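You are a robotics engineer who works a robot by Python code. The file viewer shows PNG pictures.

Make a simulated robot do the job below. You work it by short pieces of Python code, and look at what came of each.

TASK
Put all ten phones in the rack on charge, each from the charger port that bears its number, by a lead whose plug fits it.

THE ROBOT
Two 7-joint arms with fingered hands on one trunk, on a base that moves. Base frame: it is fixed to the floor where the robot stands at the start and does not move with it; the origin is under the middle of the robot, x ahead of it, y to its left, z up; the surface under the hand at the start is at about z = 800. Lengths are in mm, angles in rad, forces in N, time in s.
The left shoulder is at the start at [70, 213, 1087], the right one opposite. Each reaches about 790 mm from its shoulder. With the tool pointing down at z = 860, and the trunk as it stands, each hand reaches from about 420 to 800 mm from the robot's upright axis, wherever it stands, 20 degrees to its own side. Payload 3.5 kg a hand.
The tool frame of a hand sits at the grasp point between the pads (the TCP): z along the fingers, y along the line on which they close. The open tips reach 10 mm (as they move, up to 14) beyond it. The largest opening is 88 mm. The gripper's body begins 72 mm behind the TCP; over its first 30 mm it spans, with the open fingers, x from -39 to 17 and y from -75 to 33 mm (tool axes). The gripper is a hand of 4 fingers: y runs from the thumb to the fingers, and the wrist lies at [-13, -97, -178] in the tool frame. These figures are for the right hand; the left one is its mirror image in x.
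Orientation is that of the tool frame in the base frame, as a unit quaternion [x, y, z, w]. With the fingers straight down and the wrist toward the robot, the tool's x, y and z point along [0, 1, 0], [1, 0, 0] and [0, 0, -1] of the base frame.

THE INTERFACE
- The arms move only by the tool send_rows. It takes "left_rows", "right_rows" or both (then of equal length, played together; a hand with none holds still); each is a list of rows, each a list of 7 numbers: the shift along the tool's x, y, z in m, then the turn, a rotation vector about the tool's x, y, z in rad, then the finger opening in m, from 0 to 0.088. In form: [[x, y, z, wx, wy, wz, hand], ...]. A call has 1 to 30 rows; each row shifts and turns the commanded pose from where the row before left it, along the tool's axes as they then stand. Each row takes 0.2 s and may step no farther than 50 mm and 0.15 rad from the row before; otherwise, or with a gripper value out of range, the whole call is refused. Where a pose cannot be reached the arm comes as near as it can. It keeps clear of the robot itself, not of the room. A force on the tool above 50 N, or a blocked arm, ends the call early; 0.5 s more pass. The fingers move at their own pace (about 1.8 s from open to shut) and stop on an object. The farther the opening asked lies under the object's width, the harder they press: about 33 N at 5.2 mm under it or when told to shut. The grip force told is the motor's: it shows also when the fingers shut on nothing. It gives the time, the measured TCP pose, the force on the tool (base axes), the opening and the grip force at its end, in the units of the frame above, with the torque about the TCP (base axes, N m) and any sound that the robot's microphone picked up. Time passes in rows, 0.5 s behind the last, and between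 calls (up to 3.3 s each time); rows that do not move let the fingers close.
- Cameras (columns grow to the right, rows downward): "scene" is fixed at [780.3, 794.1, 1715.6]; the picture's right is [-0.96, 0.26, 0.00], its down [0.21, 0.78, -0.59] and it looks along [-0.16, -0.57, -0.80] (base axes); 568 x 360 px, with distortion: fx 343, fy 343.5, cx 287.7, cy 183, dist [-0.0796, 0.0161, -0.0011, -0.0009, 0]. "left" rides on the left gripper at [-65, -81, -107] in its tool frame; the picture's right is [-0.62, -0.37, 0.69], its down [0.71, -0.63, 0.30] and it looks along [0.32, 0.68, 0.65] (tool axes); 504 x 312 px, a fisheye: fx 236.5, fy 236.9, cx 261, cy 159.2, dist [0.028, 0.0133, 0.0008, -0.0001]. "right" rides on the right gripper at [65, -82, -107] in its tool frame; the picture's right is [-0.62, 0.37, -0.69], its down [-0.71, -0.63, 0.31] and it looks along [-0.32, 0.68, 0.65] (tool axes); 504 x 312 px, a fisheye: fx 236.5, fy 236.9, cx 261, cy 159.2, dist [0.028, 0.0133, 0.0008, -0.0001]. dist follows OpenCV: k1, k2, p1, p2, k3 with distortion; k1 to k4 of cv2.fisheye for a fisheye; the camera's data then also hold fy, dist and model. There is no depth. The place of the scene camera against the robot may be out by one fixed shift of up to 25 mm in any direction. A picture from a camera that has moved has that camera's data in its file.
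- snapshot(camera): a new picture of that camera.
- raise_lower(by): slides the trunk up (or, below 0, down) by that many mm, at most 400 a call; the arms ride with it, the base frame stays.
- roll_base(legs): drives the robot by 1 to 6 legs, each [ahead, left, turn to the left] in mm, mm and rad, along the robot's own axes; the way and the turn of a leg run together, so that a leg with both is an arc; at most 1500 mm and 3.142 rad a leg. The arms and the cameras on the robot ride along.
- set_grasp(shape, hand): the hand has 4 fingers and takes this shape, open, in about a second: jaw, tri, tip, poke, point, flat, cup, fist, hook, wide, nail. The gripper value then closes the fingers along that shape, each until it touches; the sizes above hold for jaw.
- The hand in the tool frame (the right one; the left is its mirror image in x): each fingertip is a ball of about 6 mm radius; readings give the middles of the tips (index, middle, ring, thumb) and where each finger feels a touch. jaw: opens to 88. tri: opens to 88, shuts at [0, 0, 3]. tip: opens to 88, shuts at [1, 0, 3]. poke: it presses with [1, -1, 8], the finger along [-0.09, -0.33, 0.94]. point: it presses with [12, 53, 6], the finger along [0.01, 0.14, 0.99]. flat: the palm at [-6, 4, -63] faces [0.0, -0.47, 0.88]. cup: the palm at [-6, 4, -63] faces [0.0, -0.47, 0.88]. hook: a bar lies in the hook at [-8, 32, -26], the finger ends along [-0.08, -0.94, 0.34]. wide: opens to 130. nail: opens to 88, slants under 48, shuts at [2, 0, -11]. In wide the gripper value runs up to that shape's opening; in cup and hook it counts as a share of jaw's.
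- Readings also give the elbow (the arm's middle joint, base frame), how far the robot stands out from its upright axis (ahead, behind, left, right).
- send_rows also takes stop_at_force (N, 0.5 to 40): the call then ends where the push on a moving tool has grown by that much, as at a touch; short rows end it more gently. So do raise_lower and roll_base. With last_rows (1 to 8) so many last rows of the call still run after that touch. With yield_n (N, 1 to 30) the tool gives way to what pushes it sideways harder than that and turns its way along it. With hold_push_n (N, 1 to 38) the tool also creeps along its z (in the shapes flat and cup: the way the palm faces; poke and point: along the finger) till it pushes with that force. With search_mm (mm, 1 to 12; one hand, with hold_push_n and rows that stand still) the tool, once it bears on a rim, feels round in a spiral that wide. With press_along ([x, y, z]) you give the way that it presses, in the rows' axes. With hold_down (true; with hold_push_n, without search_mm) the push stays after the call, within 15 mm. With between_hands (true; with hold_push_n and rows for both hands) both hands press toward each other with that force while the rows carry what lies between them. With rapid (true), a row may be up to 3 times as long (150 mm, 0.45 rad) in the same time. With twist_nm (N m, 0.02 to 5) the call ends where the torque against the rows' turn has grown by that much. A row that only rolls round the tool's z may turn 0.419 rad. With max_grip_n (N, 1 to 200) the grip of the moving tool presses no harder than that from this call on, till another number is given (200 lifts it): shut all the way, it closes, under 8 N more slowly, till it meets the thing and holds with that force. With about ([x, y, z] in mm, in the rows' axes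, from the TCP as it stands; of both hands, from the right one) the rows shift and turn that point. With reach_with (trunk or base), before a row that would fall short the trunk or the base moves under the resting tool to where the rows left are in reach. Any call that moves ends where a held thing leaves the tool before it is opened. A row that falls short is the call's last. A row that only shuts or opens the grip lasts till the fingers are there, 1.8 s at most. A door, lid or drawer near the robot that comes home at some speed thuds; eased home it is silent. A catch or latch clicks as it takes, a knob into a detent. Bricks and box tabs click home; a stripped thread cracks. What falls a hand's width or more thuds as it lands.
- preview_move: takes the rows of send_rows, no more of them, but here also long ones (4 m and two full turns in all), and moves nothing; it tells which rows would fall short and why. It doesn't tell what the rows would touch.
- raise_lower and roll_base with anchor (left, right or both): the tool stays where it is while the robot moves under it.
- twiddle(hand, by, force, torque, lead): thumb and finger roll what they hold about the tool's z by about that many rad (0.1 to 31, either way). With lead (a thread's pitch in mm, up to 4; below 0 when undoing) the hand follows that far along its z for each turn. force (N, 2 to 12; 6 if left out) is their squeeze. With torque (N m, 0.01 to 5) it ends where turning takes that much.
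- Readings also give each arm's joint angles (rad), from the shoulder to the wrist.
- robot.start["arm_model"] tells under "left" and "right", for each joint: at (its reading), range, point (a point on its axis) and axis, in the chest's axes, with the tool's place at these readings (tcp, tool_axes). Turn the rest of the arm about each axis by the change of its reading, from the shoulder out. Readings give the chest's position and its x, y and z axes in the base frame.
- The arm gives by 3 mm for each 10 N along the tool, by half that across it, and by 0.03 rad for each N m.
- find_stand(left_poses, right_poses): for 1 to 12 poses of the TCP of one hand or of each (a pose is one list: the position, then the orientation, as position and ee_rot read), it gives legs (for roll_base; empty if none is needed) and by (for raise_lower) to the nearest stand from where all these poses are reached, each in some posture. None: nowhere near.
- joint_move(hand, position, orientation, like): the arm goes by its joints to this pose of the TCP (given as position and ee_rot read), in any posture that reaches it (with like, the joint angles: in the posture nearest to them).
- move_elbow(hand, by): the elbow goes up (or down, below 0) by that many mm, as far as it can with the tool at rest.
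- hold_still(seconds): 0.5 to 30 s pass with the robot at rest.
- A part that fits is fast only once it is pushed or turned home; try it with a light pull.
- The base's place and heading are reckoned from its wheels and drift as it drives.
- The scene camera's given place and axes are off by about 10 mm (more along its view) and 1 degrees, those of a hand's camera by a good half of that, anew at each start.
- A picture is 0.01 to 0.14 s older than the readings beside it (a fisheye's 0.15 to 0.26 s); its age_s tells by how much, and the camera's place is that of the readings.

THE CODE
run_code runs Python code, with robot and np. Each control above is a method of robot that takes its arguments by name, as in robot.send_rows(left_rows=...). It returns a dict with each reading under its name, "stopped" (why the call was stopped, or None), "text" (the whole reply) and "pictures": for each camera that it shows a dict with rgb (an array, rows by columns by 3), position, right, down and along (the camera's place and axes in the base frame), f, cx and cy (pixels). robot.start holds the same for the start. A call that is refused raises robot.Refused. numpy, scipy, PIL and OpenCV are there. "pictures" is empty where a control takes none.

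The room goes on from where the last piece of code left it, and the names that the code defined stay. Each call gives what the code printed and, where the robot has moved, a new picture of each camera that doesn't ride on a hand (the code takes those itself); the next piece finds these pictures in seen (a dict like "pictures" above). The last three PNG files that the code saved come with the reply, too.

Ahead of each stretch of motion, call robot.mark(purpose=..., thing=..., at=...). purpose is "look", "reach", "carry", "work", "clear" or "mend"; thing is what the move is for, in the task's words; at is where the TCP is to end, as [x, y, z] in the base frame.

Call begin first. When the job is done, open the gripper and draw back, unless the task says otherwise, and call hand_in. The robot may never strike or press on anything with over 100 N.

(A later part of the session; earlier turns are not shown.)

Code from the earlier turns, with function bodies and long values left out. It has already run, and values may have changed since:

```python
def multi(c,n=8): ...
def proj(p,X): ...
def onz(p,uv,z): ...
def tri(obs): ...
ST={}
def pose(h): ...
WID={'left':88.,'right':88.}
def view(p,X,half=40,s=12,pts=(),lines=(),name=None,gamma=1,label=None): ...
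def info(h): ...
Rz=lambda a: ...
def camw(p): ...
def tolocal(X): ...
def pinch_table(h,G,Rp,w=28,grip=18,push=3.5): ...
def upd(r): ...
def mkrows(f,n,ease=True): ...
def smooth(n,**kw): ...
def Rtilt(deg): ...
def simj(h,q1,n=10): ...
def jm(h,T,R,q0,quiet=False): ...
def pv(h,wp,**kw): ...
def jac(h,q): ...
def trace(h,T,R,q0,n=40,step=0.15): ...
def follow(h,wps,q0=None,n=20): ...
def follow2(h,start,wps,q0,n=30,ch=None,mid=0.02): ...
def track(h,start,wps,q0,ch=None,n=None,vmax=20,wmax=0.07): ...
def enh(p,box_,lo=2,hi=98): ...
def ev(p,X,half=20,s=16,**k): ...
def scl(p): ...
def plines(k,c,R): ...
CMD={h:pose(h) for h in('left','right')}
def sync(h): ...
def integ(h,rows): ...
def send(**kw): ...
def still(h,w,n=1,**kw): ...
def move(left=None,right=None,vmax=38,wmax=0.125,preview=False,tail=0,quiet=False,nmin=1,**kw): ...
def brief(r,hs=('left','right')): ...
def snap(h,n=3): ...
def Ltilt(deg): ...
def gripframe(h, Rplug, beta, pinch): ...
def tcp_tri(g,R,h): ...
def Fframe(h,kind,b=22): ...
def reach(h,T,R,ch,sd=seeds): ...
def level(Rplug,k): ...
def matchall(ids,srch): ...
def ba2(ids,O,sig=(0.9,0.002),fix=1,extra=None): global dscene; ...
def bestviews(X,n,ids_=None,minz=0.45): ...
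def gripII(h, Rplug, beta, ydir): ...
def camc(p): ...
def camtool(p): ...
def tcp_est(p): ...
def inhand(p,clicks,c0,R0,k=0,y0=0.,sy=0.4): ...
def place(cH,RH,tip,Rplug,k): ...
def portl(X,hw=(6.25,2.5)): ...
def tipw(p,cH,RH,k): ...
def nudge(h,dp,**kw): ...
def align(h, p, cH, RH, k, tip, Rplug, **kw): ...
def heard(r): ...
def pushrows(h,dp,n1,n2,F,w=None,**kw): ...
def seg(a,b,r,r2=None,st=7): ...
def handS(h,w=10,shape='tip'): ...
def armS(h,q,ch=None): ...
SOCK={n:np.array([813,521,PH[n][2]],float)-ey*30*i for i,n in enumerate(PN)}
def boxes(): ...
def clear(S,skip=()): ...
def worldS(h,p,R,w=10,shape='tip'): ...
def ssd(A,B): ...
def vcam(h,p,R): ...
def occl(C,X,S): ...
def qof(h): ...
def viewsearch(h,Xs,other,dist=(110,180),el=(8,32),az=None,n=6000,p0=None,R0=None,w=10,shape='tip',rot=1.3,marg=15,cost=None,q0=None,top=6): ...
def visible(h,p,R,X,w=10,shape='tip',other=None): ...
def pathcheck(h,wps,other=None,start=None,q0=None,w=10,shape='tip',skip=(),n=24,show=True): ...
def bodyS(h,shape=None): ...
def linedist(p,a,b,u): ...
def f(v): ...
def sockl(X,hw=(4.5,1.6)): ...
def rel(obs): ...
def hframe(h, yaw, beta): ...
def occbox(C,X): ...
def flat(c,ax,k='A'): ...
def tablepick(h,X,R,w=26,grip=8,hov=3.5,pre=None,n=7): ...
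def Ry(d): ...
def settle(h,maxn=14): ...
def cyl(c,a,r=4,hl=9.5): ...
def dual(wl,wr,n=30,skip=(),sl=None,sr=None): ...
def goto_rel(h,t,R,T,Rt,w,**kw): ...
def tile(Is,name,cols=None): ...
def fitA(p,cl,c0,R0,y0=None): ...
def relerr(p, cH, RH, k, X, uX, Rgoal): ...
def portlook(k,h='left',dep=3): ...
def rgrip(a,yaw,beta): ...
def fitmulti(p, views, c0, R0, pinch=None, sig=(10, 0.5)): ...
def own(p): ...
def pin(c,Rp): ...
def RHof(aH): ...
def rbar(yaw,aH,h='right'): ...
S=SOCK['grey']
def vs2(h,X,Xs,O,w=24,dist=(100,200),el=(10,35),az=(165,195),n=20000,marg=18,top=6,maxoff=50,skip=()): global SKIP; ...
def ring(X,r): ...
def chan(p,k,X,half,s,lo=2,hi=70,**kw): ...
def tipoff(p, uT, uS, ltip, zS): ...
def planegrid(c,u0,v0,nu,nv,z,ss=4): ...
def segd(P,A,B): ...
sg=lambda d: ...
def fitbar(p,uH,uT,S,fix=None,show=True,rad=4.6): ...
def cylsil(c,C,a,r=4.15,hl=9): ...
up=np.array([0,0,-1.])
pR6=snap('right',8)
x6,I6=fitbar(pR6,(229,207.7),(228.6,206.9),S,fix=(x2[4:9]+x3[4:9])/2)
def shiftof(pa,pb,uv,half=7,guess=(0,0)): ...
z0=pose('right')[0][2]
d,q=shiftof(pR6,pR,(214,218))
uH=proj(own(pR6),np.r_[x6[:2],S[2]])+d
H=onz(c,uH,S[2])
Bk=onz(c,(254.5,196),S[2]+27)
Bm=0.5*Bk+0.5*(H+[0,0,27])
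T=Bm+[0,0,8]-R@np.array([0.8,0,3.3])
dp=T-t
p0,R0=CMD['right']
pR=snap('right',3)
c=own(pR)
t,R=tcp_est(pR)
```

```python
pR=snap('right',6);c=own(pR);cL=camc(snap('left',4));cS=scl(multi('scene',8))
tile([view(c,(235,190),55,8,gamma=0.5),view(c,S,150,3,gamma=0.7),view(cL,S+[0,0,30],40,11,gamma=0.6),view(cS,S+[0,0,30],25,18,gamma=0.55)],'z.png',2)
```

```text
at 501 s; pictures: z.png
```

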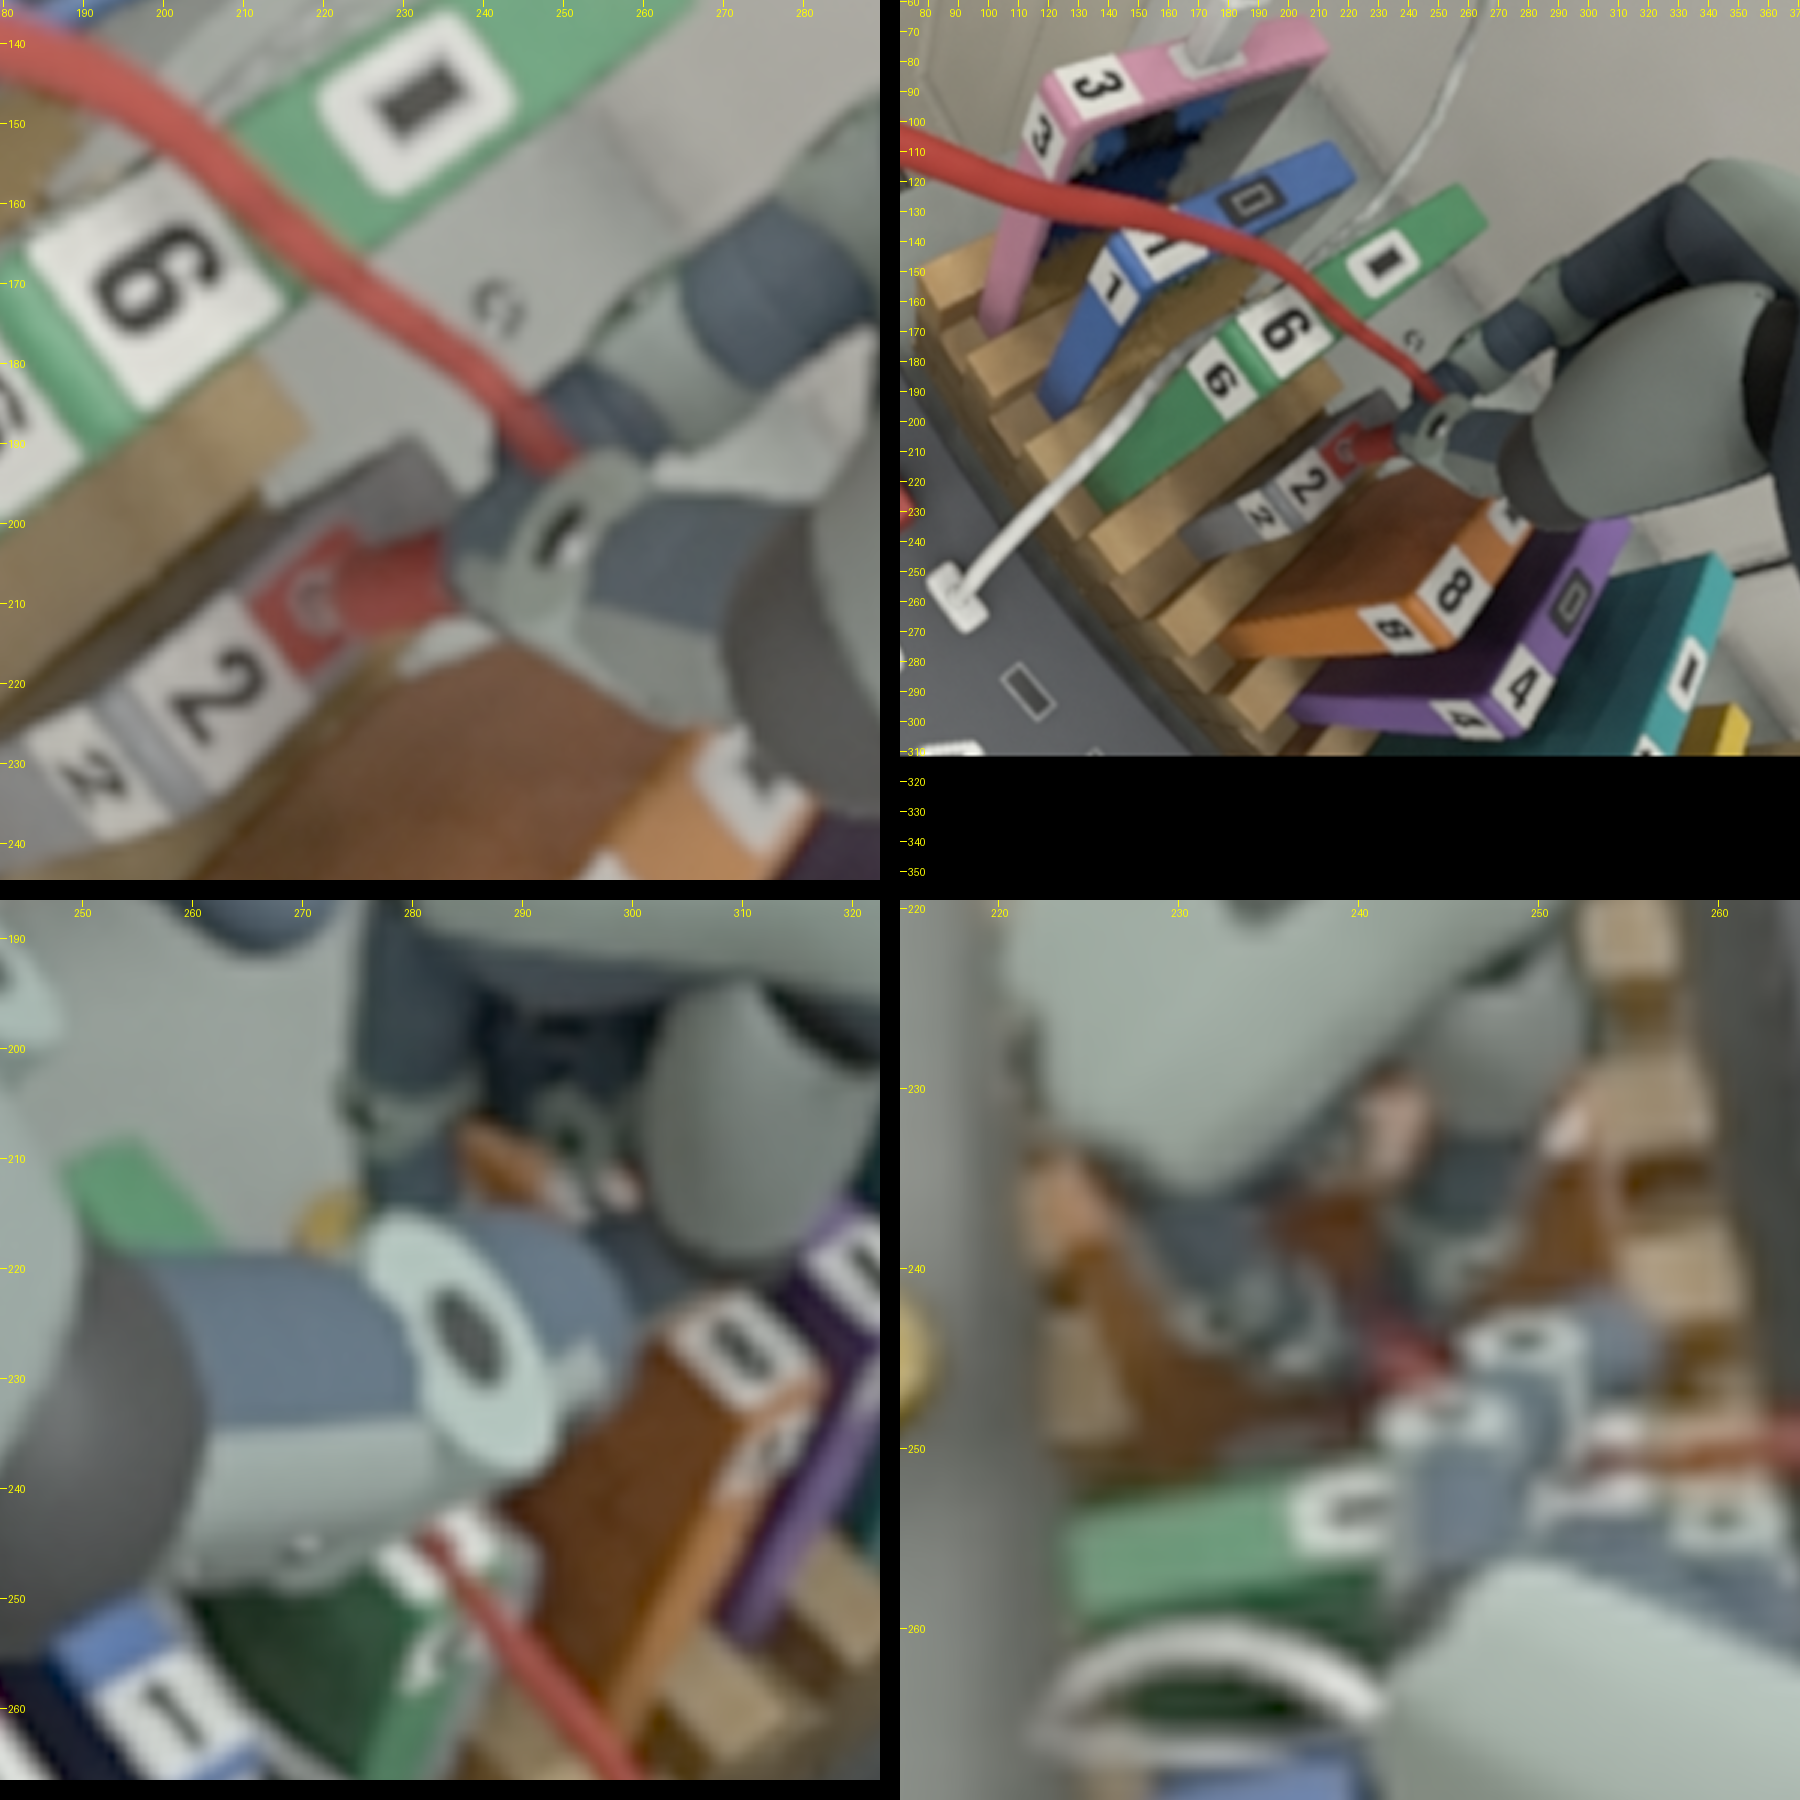

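```python
robot.mark(purpose='mend',thing='barrel plug for phone 2',at=[811,430,985])
p0,R0=CMD['right'];Rn=hframe('right',6,0)
r=still('right',20,1)
r=move(right=[(p0+[0,0,10],R0,24),(np.array([811,430,984.]),Rn,30)],nmin=5,quiet=True)
r=upd(robot.set_grasp(shape='nail',hand='right'));WID['right']=88;print(ST['right_fingertips'],ST['right_width'])
r=still('right',16,1);brief(r,['right']);print(ST['right_fingertips'])
pR=snap('right',6);c=own(pR);cL=camc(snap('left',4));cS=scl(multi('scene',8))
tile([view(c,(245,200),50,9,gamma=0.5),view(c,S,150,3,gamma=0.7),view(cL,S+[0,0,70],40,11,gamma=0.6),view(cS,S+[0,0,70],25,18,gamma=0.55)],'z.png',2)
```

```text
[[0.4, 46.1, 3.0], [-7.1, -2.8, -39.2], [-20.7, -6.3, -45.9], [-0.2, -49.8, 2.2]] 83.9
t 507.8 stopped=None
 right p=[810.9, 430.5, 985.8] F=[-0.14, 0.04, 0.12] w=15.3 g=0.1 q=[ 1.9  -0.33  0.53  0.65  0.64 -0.46 -0.24]
[[2.1, 12.5, -10.8], [-7.3, -2.9, -39.7], [-20.9, -6.4, -47.0], [1.4, -13.0, -11.5]]
at 508 s; pictures: scene, z.png
```

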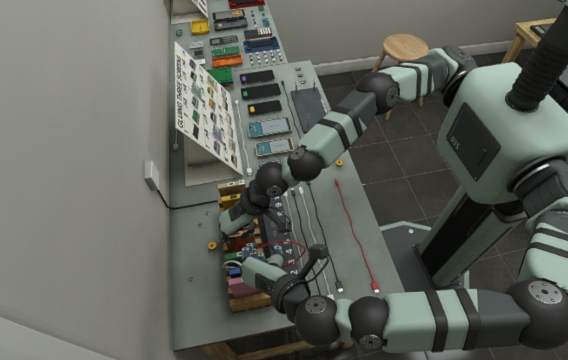

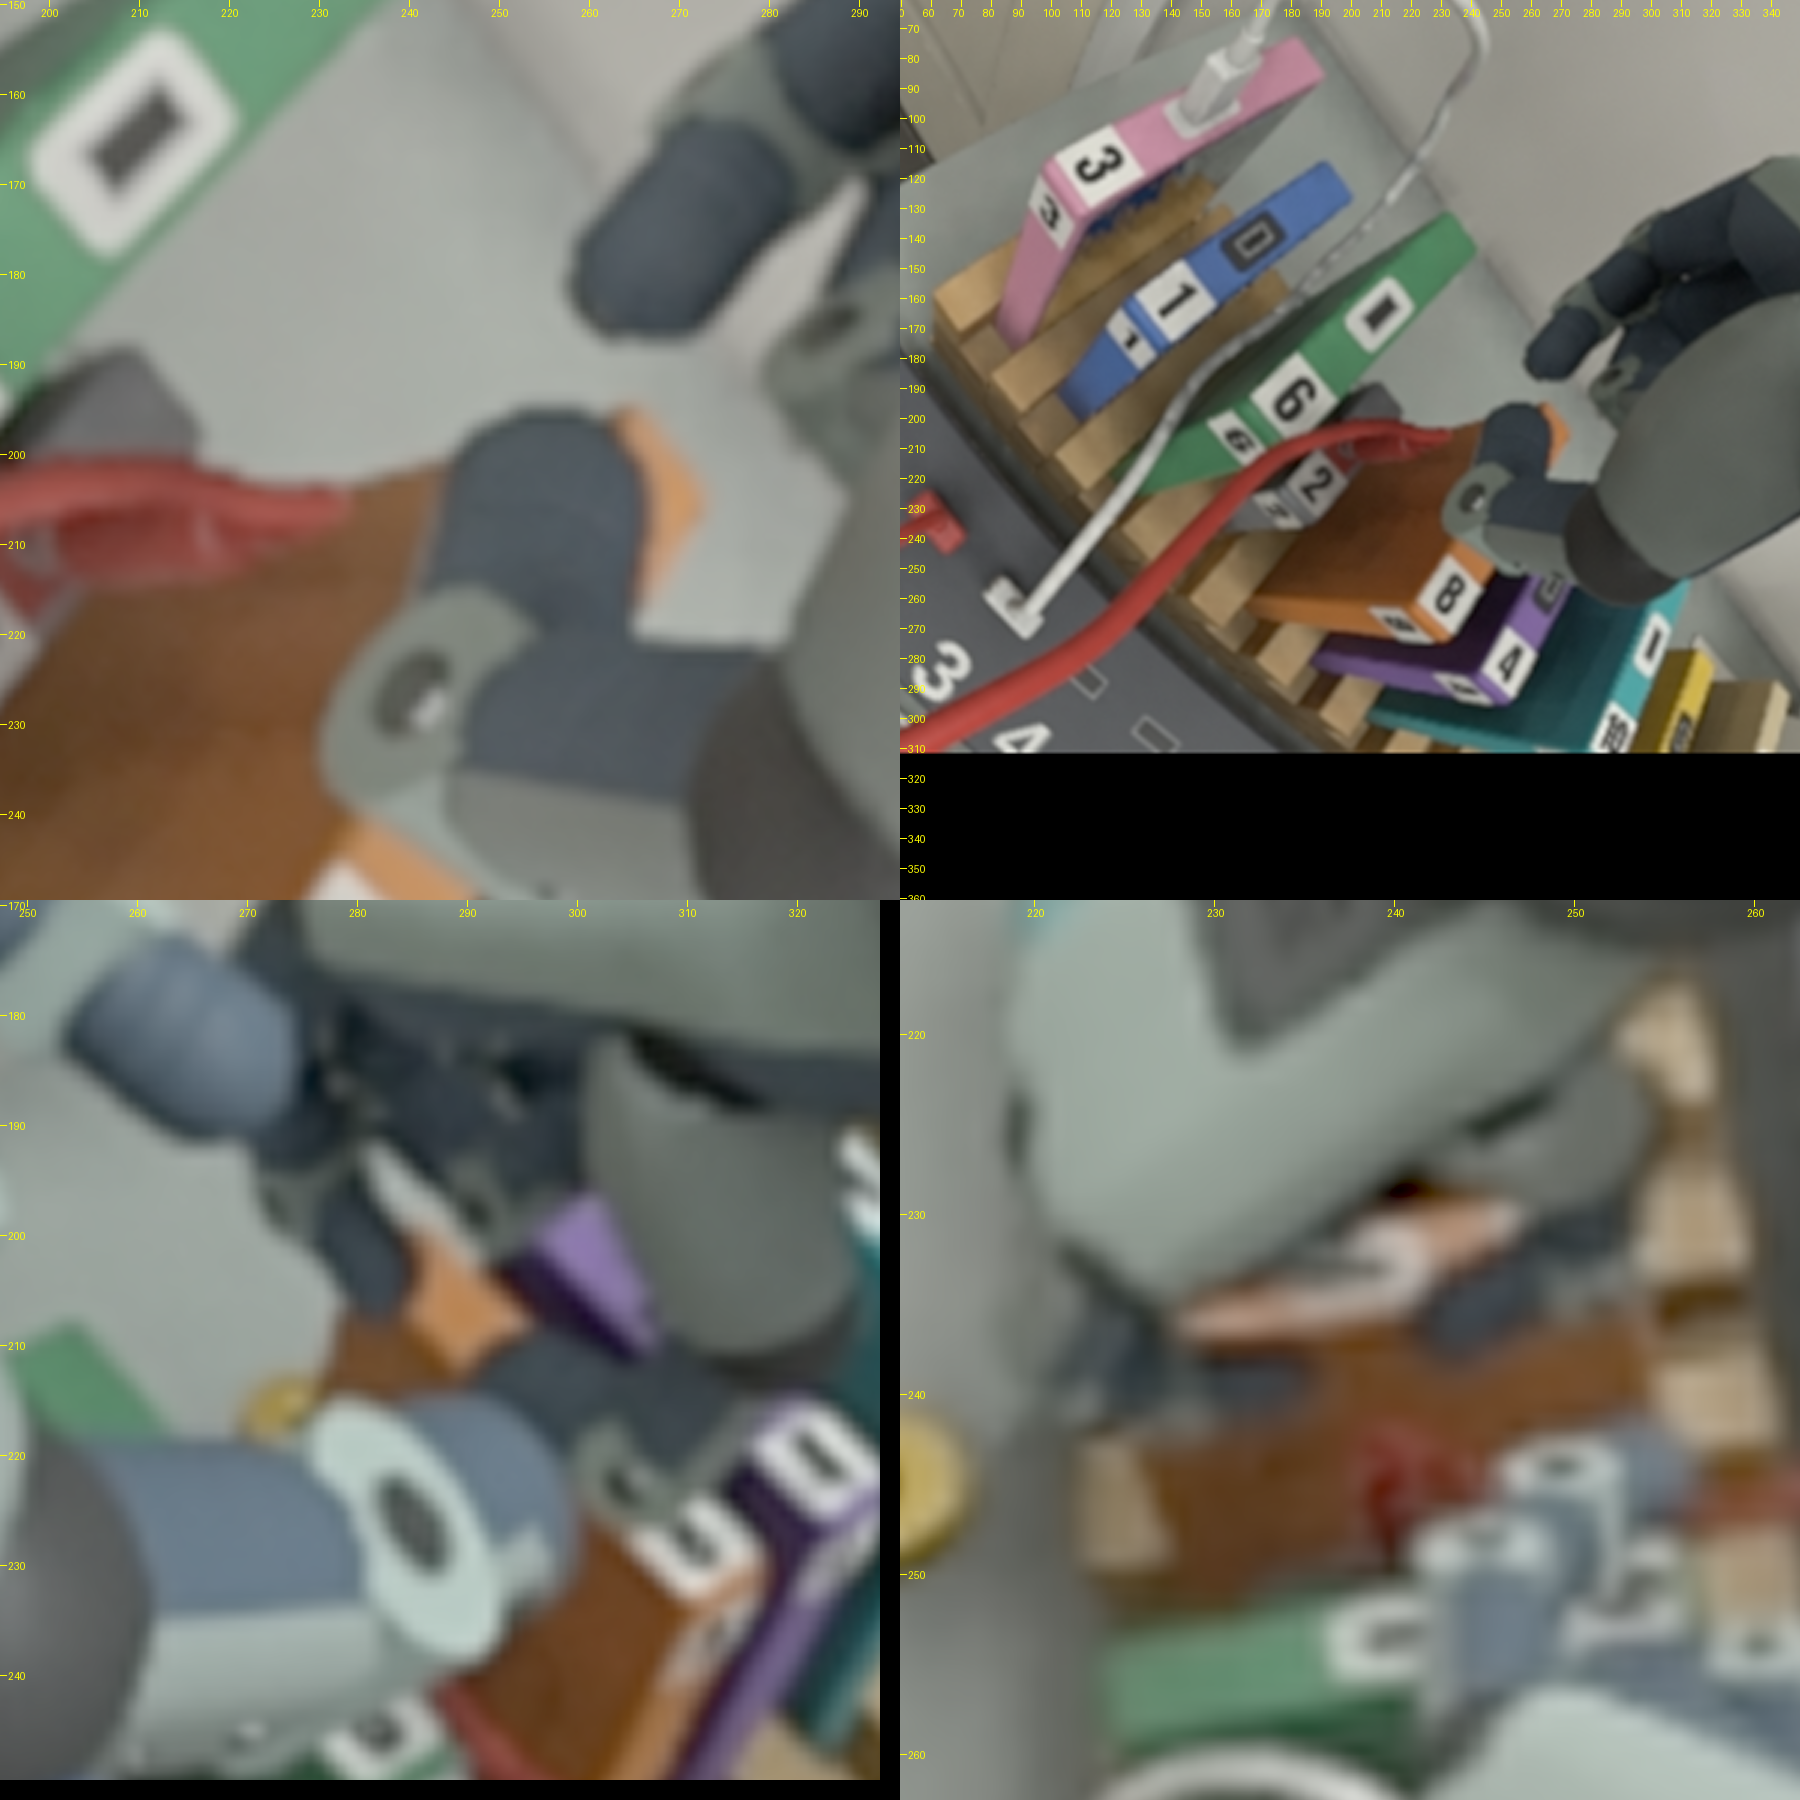

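```python
pR=snap('right',8);c=own(pR);t,R=tcp_est(pR)
tile([view(c,(212,208),26,18,gamma=0.5,lines=[ring(S,3.3)]+cylsil(c,S+[0,0,18],up,r=4)),ev(cS,S+[0,0,30],13,36,pts=[S+[0,0,27],SOCK['green'],SOCK['orange'],S+[0,0,41]]),ev(c,(258,195),22,21)],'z.png',2)
```

```text
at 508 s; pictures: z.png
```

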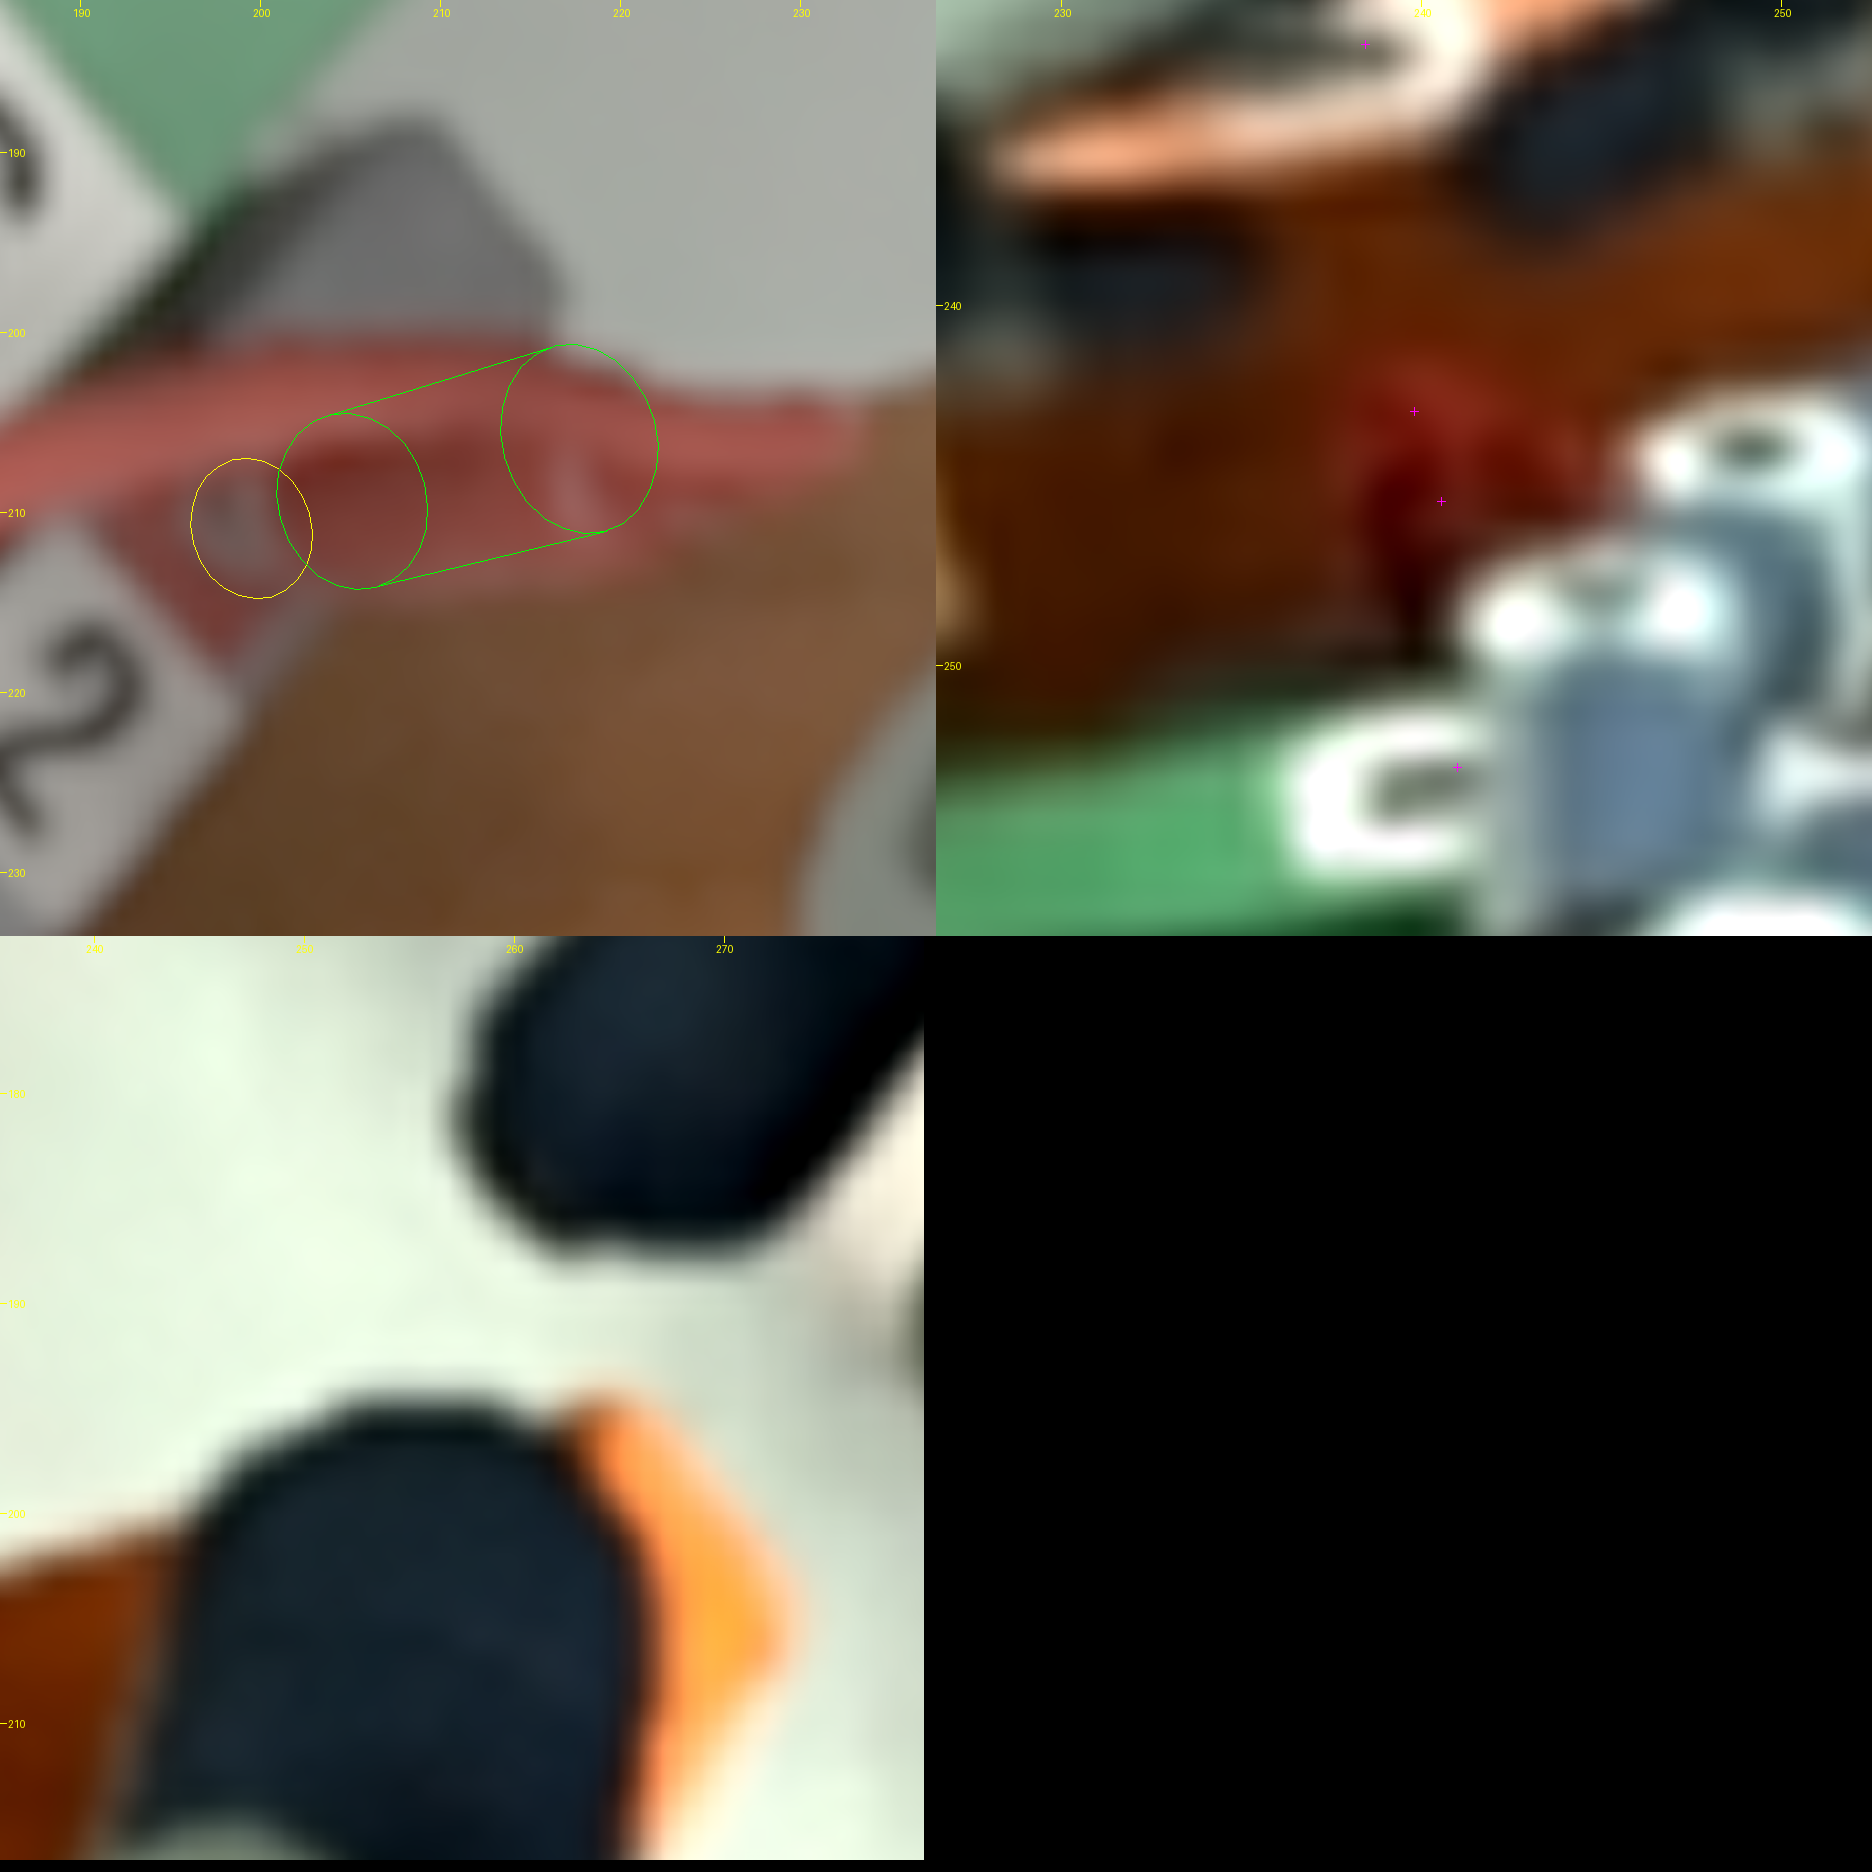

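```python
cSo=np.array([0.9,-0.4])
def cross2(ca,ua,cb,poly):
    P=np.array(poly,float);best=None
    for i in range(len(P)-1):
        for s in np.linspace(0,1,20):
            X,e=tri([(ca,ua),(cb,P[i]*(1-s)+P[i+1]*s)]);d=np.linalg.norm(e[1])
            if best is None or d<best[0]: best=(d,X)
    return best
poly=[(233,205.3),(222,204.5),(210,202.3),(200,203),(188,207.5),(175,220),(160,245),(140,277)]
for u in [(240,242.5),(242,243.3),(244,244.4),(257,245),(260,244.6)]:
    d,X=cross2(cS,np.array(u)+cSo,c,poly);print(u,round(d,1),(X-S).round(1))
print(tri([(c,(219.8,208)),(cS,np.array((239.8,245.2))+cSo)]),onz(c,(219.8,208),948.5),onz(c,(198.9,210.8),S[2]))
```

```text
(240, 242.5) 0.0 [-3. -0. 44.]
(242, 243.3) 0.0 [-7.4  4.2 46. ]
(244, 244.4) 0.0 [-11.6   8.8  47.3]
(257, 245) 0.0 [-41.   28.3  68.7]
(260, 244.6) 0.1 [-47.9  29.   68.5]
(array([810.875, 428.78 , 949.168]), [array([-0.4, -0.2]), array([-0.1, -0.1])]) [811.441 428.127 948.5  ] [811.111 430.85  921.3  ]
at 508 s; pictures: none, as the robot has not moved
```

```python
NT=np.array([1.8,-0.2,-11.1])
Rn=hframe('right',10,1);Pb=np.array([811.2,428.0,955.8]);T=Pb-Rn@NT
print(clear(worldS('right',T-[0,0,7],Rn,10),('grey',)),pv('right',(T,Rn,14)))
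robot.mark(purpose='work',thing='barrel plug into phone 2',at=list(map(float,T)))
r=goto_rel('right',t,R,T,Rn,14,nmin=5,tail=1);info('right')
pR=snap('right',5);c=own(pR);t,R=tcp_est(pR);cS=scl(multi('scene',6))
tile([view(c,(252,198),26,18,gamma=0.5,pts=[t+R@NT,Pb]),ev(cS,S+[0,0,30],13,36,pts=[t+R@NT,Pb])],'z.png',2);print(t+R@NT)
```

```text
(np.float64(2.8), 'orange') every row is in reach
t 509.3 stopped=None
 right p=[811.0, 426.3, 944.5] F=[-0.7, -0.5, -0.5] w=13.5 g=0.1 q=[ 1.85 -0.3   0.52  0.7   0.56 -0.37 -0.28]
  err right [-0.3  0.7  1.2] [ 0. -0. -0.]
  tips [[2.2, 12.9, -9.3], [2.4, -14.0, -11.2]] mid [810.1 428.7 954.7] touch None
[810.627 427.644 955.687]
at 509 s; pictures: scene, z.png
```

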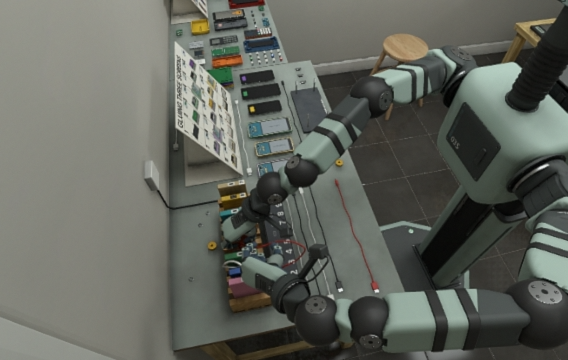

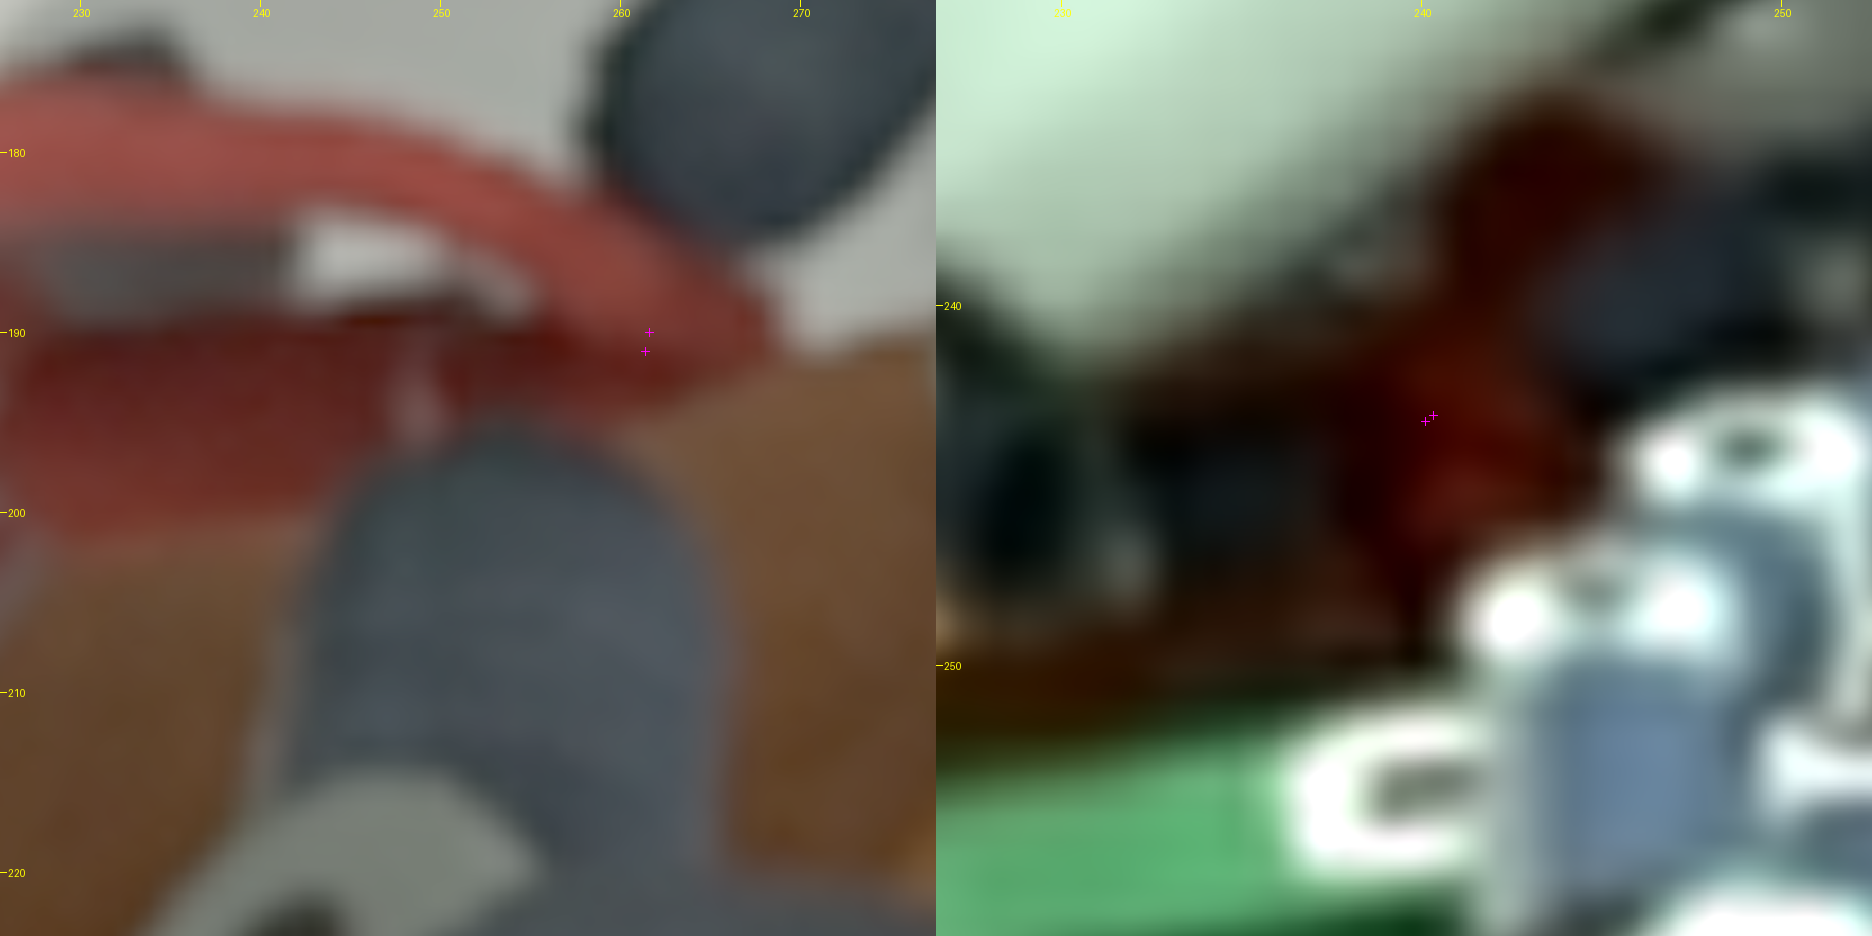

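```python
r=nudge('right',[0,0.3,-1.2],nmin=1,quiet=True)
r=still('right',0,1,max_grip_n=3);brief(r,['right']);info('right')
pR=snap('right',5);c=own(pR);t,R=tcp_est(pR)
tile([view(c,(245,198),26,18,gamma=0.5,pts=[t+R@NT],lines=[ring(S,3.3)]+cylsil(c,S+[0,0,17],up,r=4,hl=10))],'z.png',2);print(t+R@NT)
```

```text
t 511.4 stopped=None
 right p=[811.1, 426.3, 943.2] F=[0.31, 0.07, 0.29] w=1.9 g=3.1 q=[ 1.84 -0.3   0.51  0.69  0.56 -0.38 -0.28]
   touch [[1.6, 2.2, -6.1], None, None, [1.1, -2.8, -11.0]]
  tips [[2.9, 6.4, -10.7], [2.2, -8.8, -12.1]] mid [809.5 428.9 954.5] touch [[1.6, 2.2, -6.1], None, None, [1.1, -2.8, -11.0]]
[811.294 428.039 954.508]
at 511 s; pictures: scene, z.png
```

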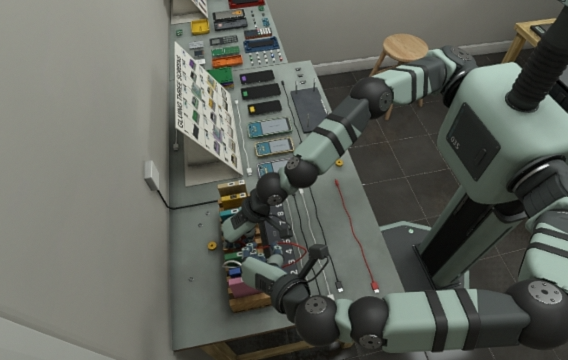

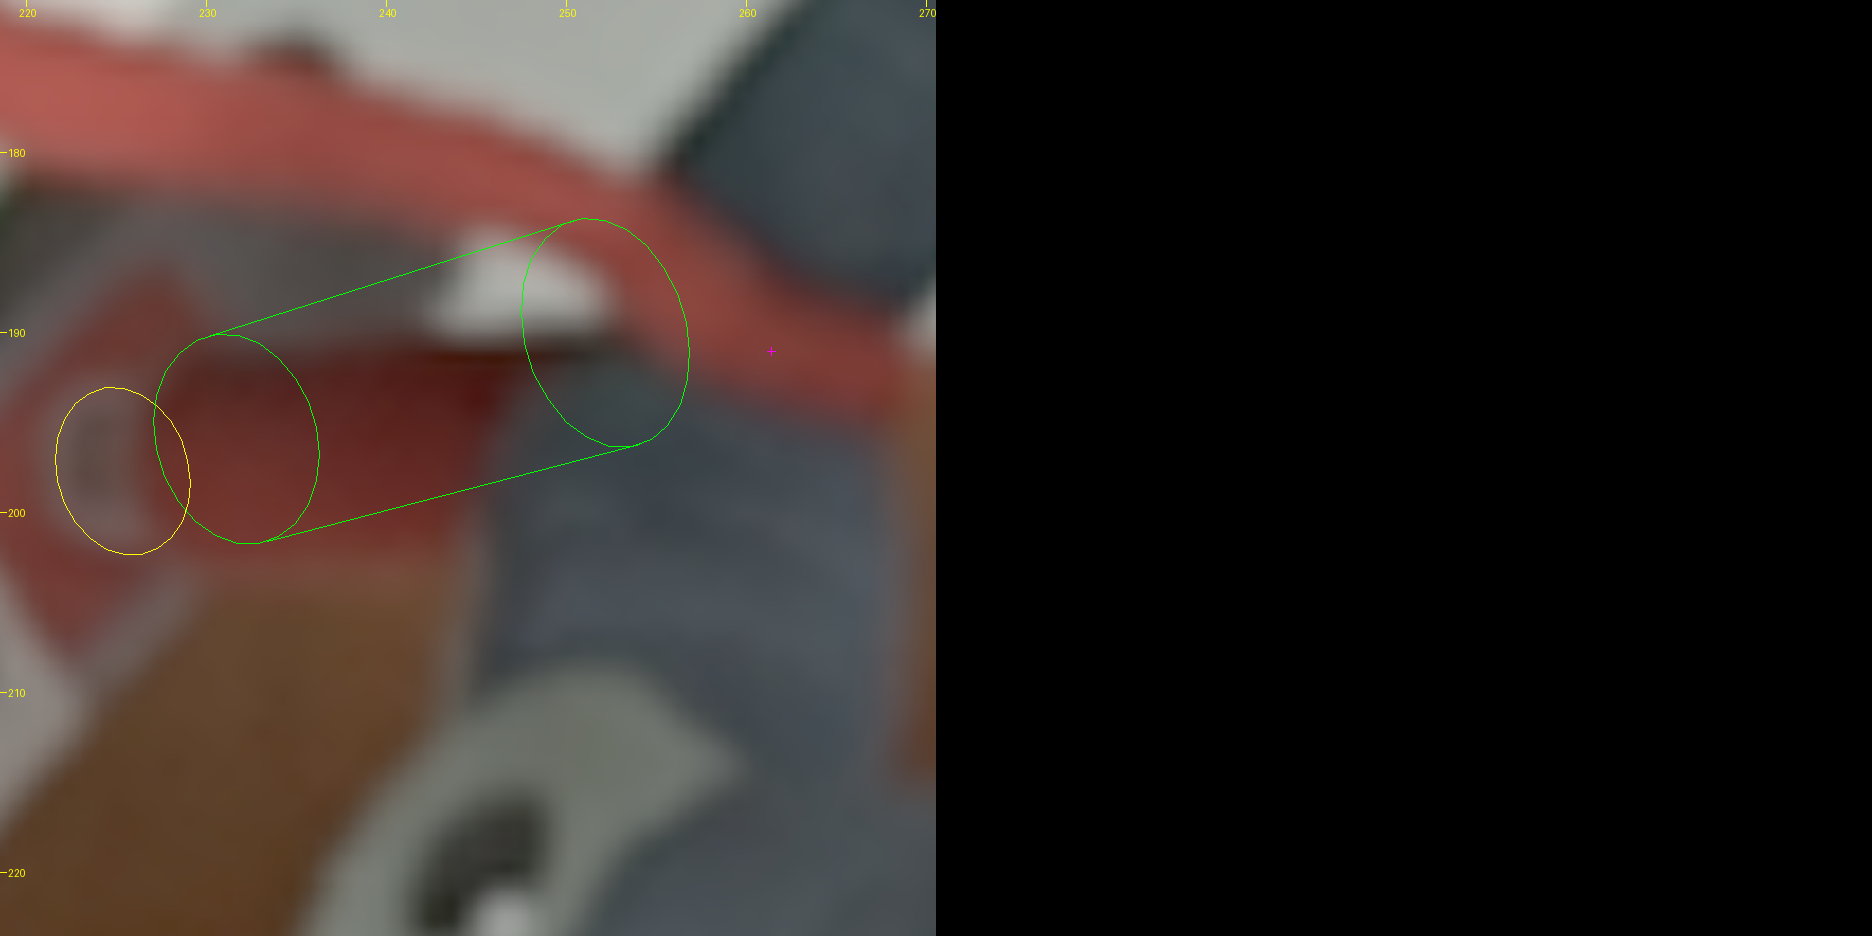

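```python
r=nudge('right',[0.2,4.0,-1.5],nmin=3,tail=2,max_grip_n=4);info('right')
def lookbar(n=4):
    global pR,c,t,R
    pR=snap('right',n);c=own(pR);t,R=tcp_est(pR)
    tile([view(c,(245,198),26,18,gamma=0.5,pts=[t+R@NT],lines=[ring(S,3.3)]+cylsil(c,S+[0,0,17],up,r=4,hl=10)),chan(c,(.3,.6,.1),(232,200),14,33)],'z.png',2);print(t+R@NT)
lookbar()
```

```text
t 512.5 stopped=None
 right p=[810.7, 429.4, 943.2] F=[0.94, -0.37, 2.57] w=2.4 g=3.8 q=[ 1.83 -0.32  0.51  0.66  0.57 -0.39 -0.27]
   touch [[-0.2, 2.5, -6.8], None, None, [0.6, -2.9, -11.6]]
  err right [-0.8 -0.5  2.6] [ 0.1 -0.2 -0. ]
  tips [[2.9, 6.4, -10.7], [2.2, -8.8, -12.1]] mid [809.1 432.  954.5] touch [[-0.2, 2.5, -6.8], None, None, [0.6, -2.9, -11.6]]
[810.631 431.752 953.842]
at 513 s; pictures: scene, z.png
```

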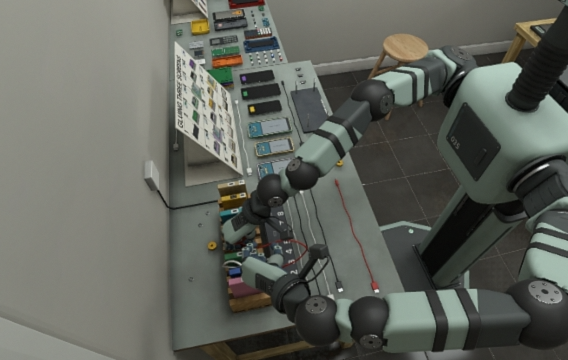

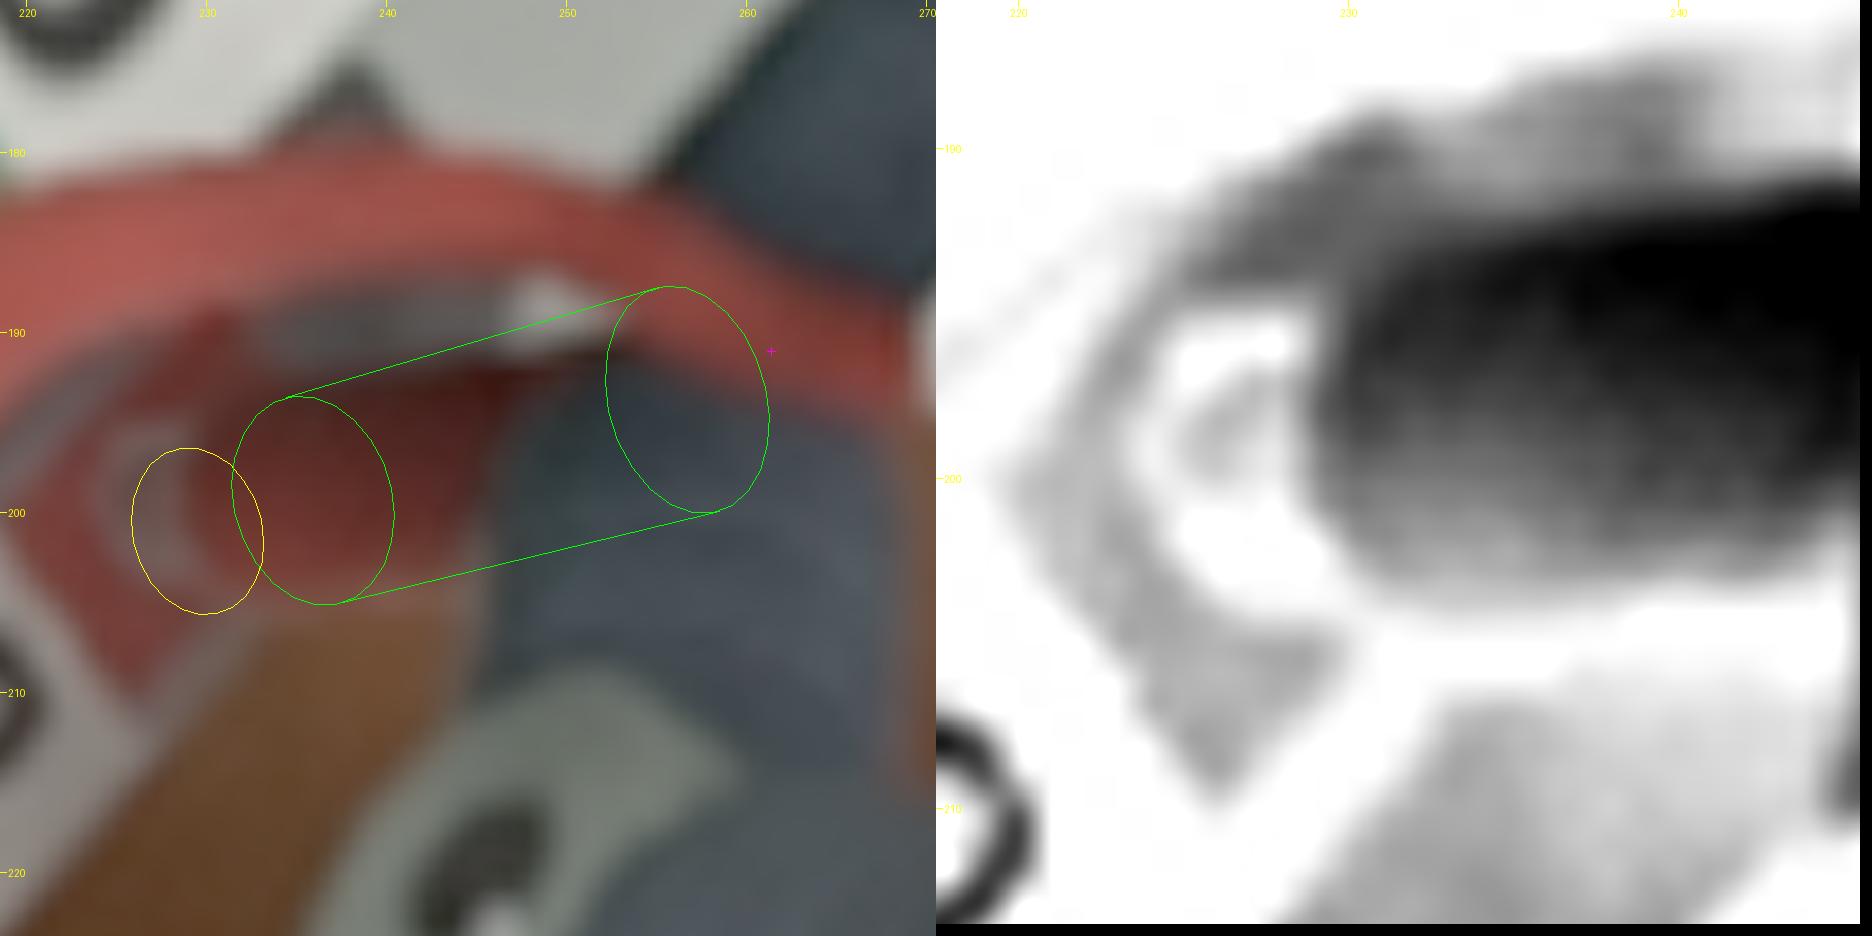

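```python
r=nudge('right',[0,1.2,-4.5],nmin=3,tail=2,max_grip_n=4);info('right');lookbar(3)
```

```text
t 513.6 stopped=None
 right p=[813.2, 430.9, 939.3] F=[0.74, -0.86, 5.89] w=3.2 g=4.0 q=[ 1.81 -0.32  0.5   0.64  0.56 -0.39 -0.27]
   touch [[-0.3, 1.2, -7.0], None, None, [0.0, -3.6, -9.5]]
  err right [ 1.7 -0.2  3.2] [ 0.2 -0.2 -0. ]
  tips [[3.2, 5.7, -10.8], [2.2, -8.8, -12.1]] mid [811.2 433.6 950.7] touch [[-0.3, 1.2, -7.0], None, None, [0.0, -3.6, -9.5]]
[812.918 432.75  950.752]
at 514 s; pictures: scene, z.png
```

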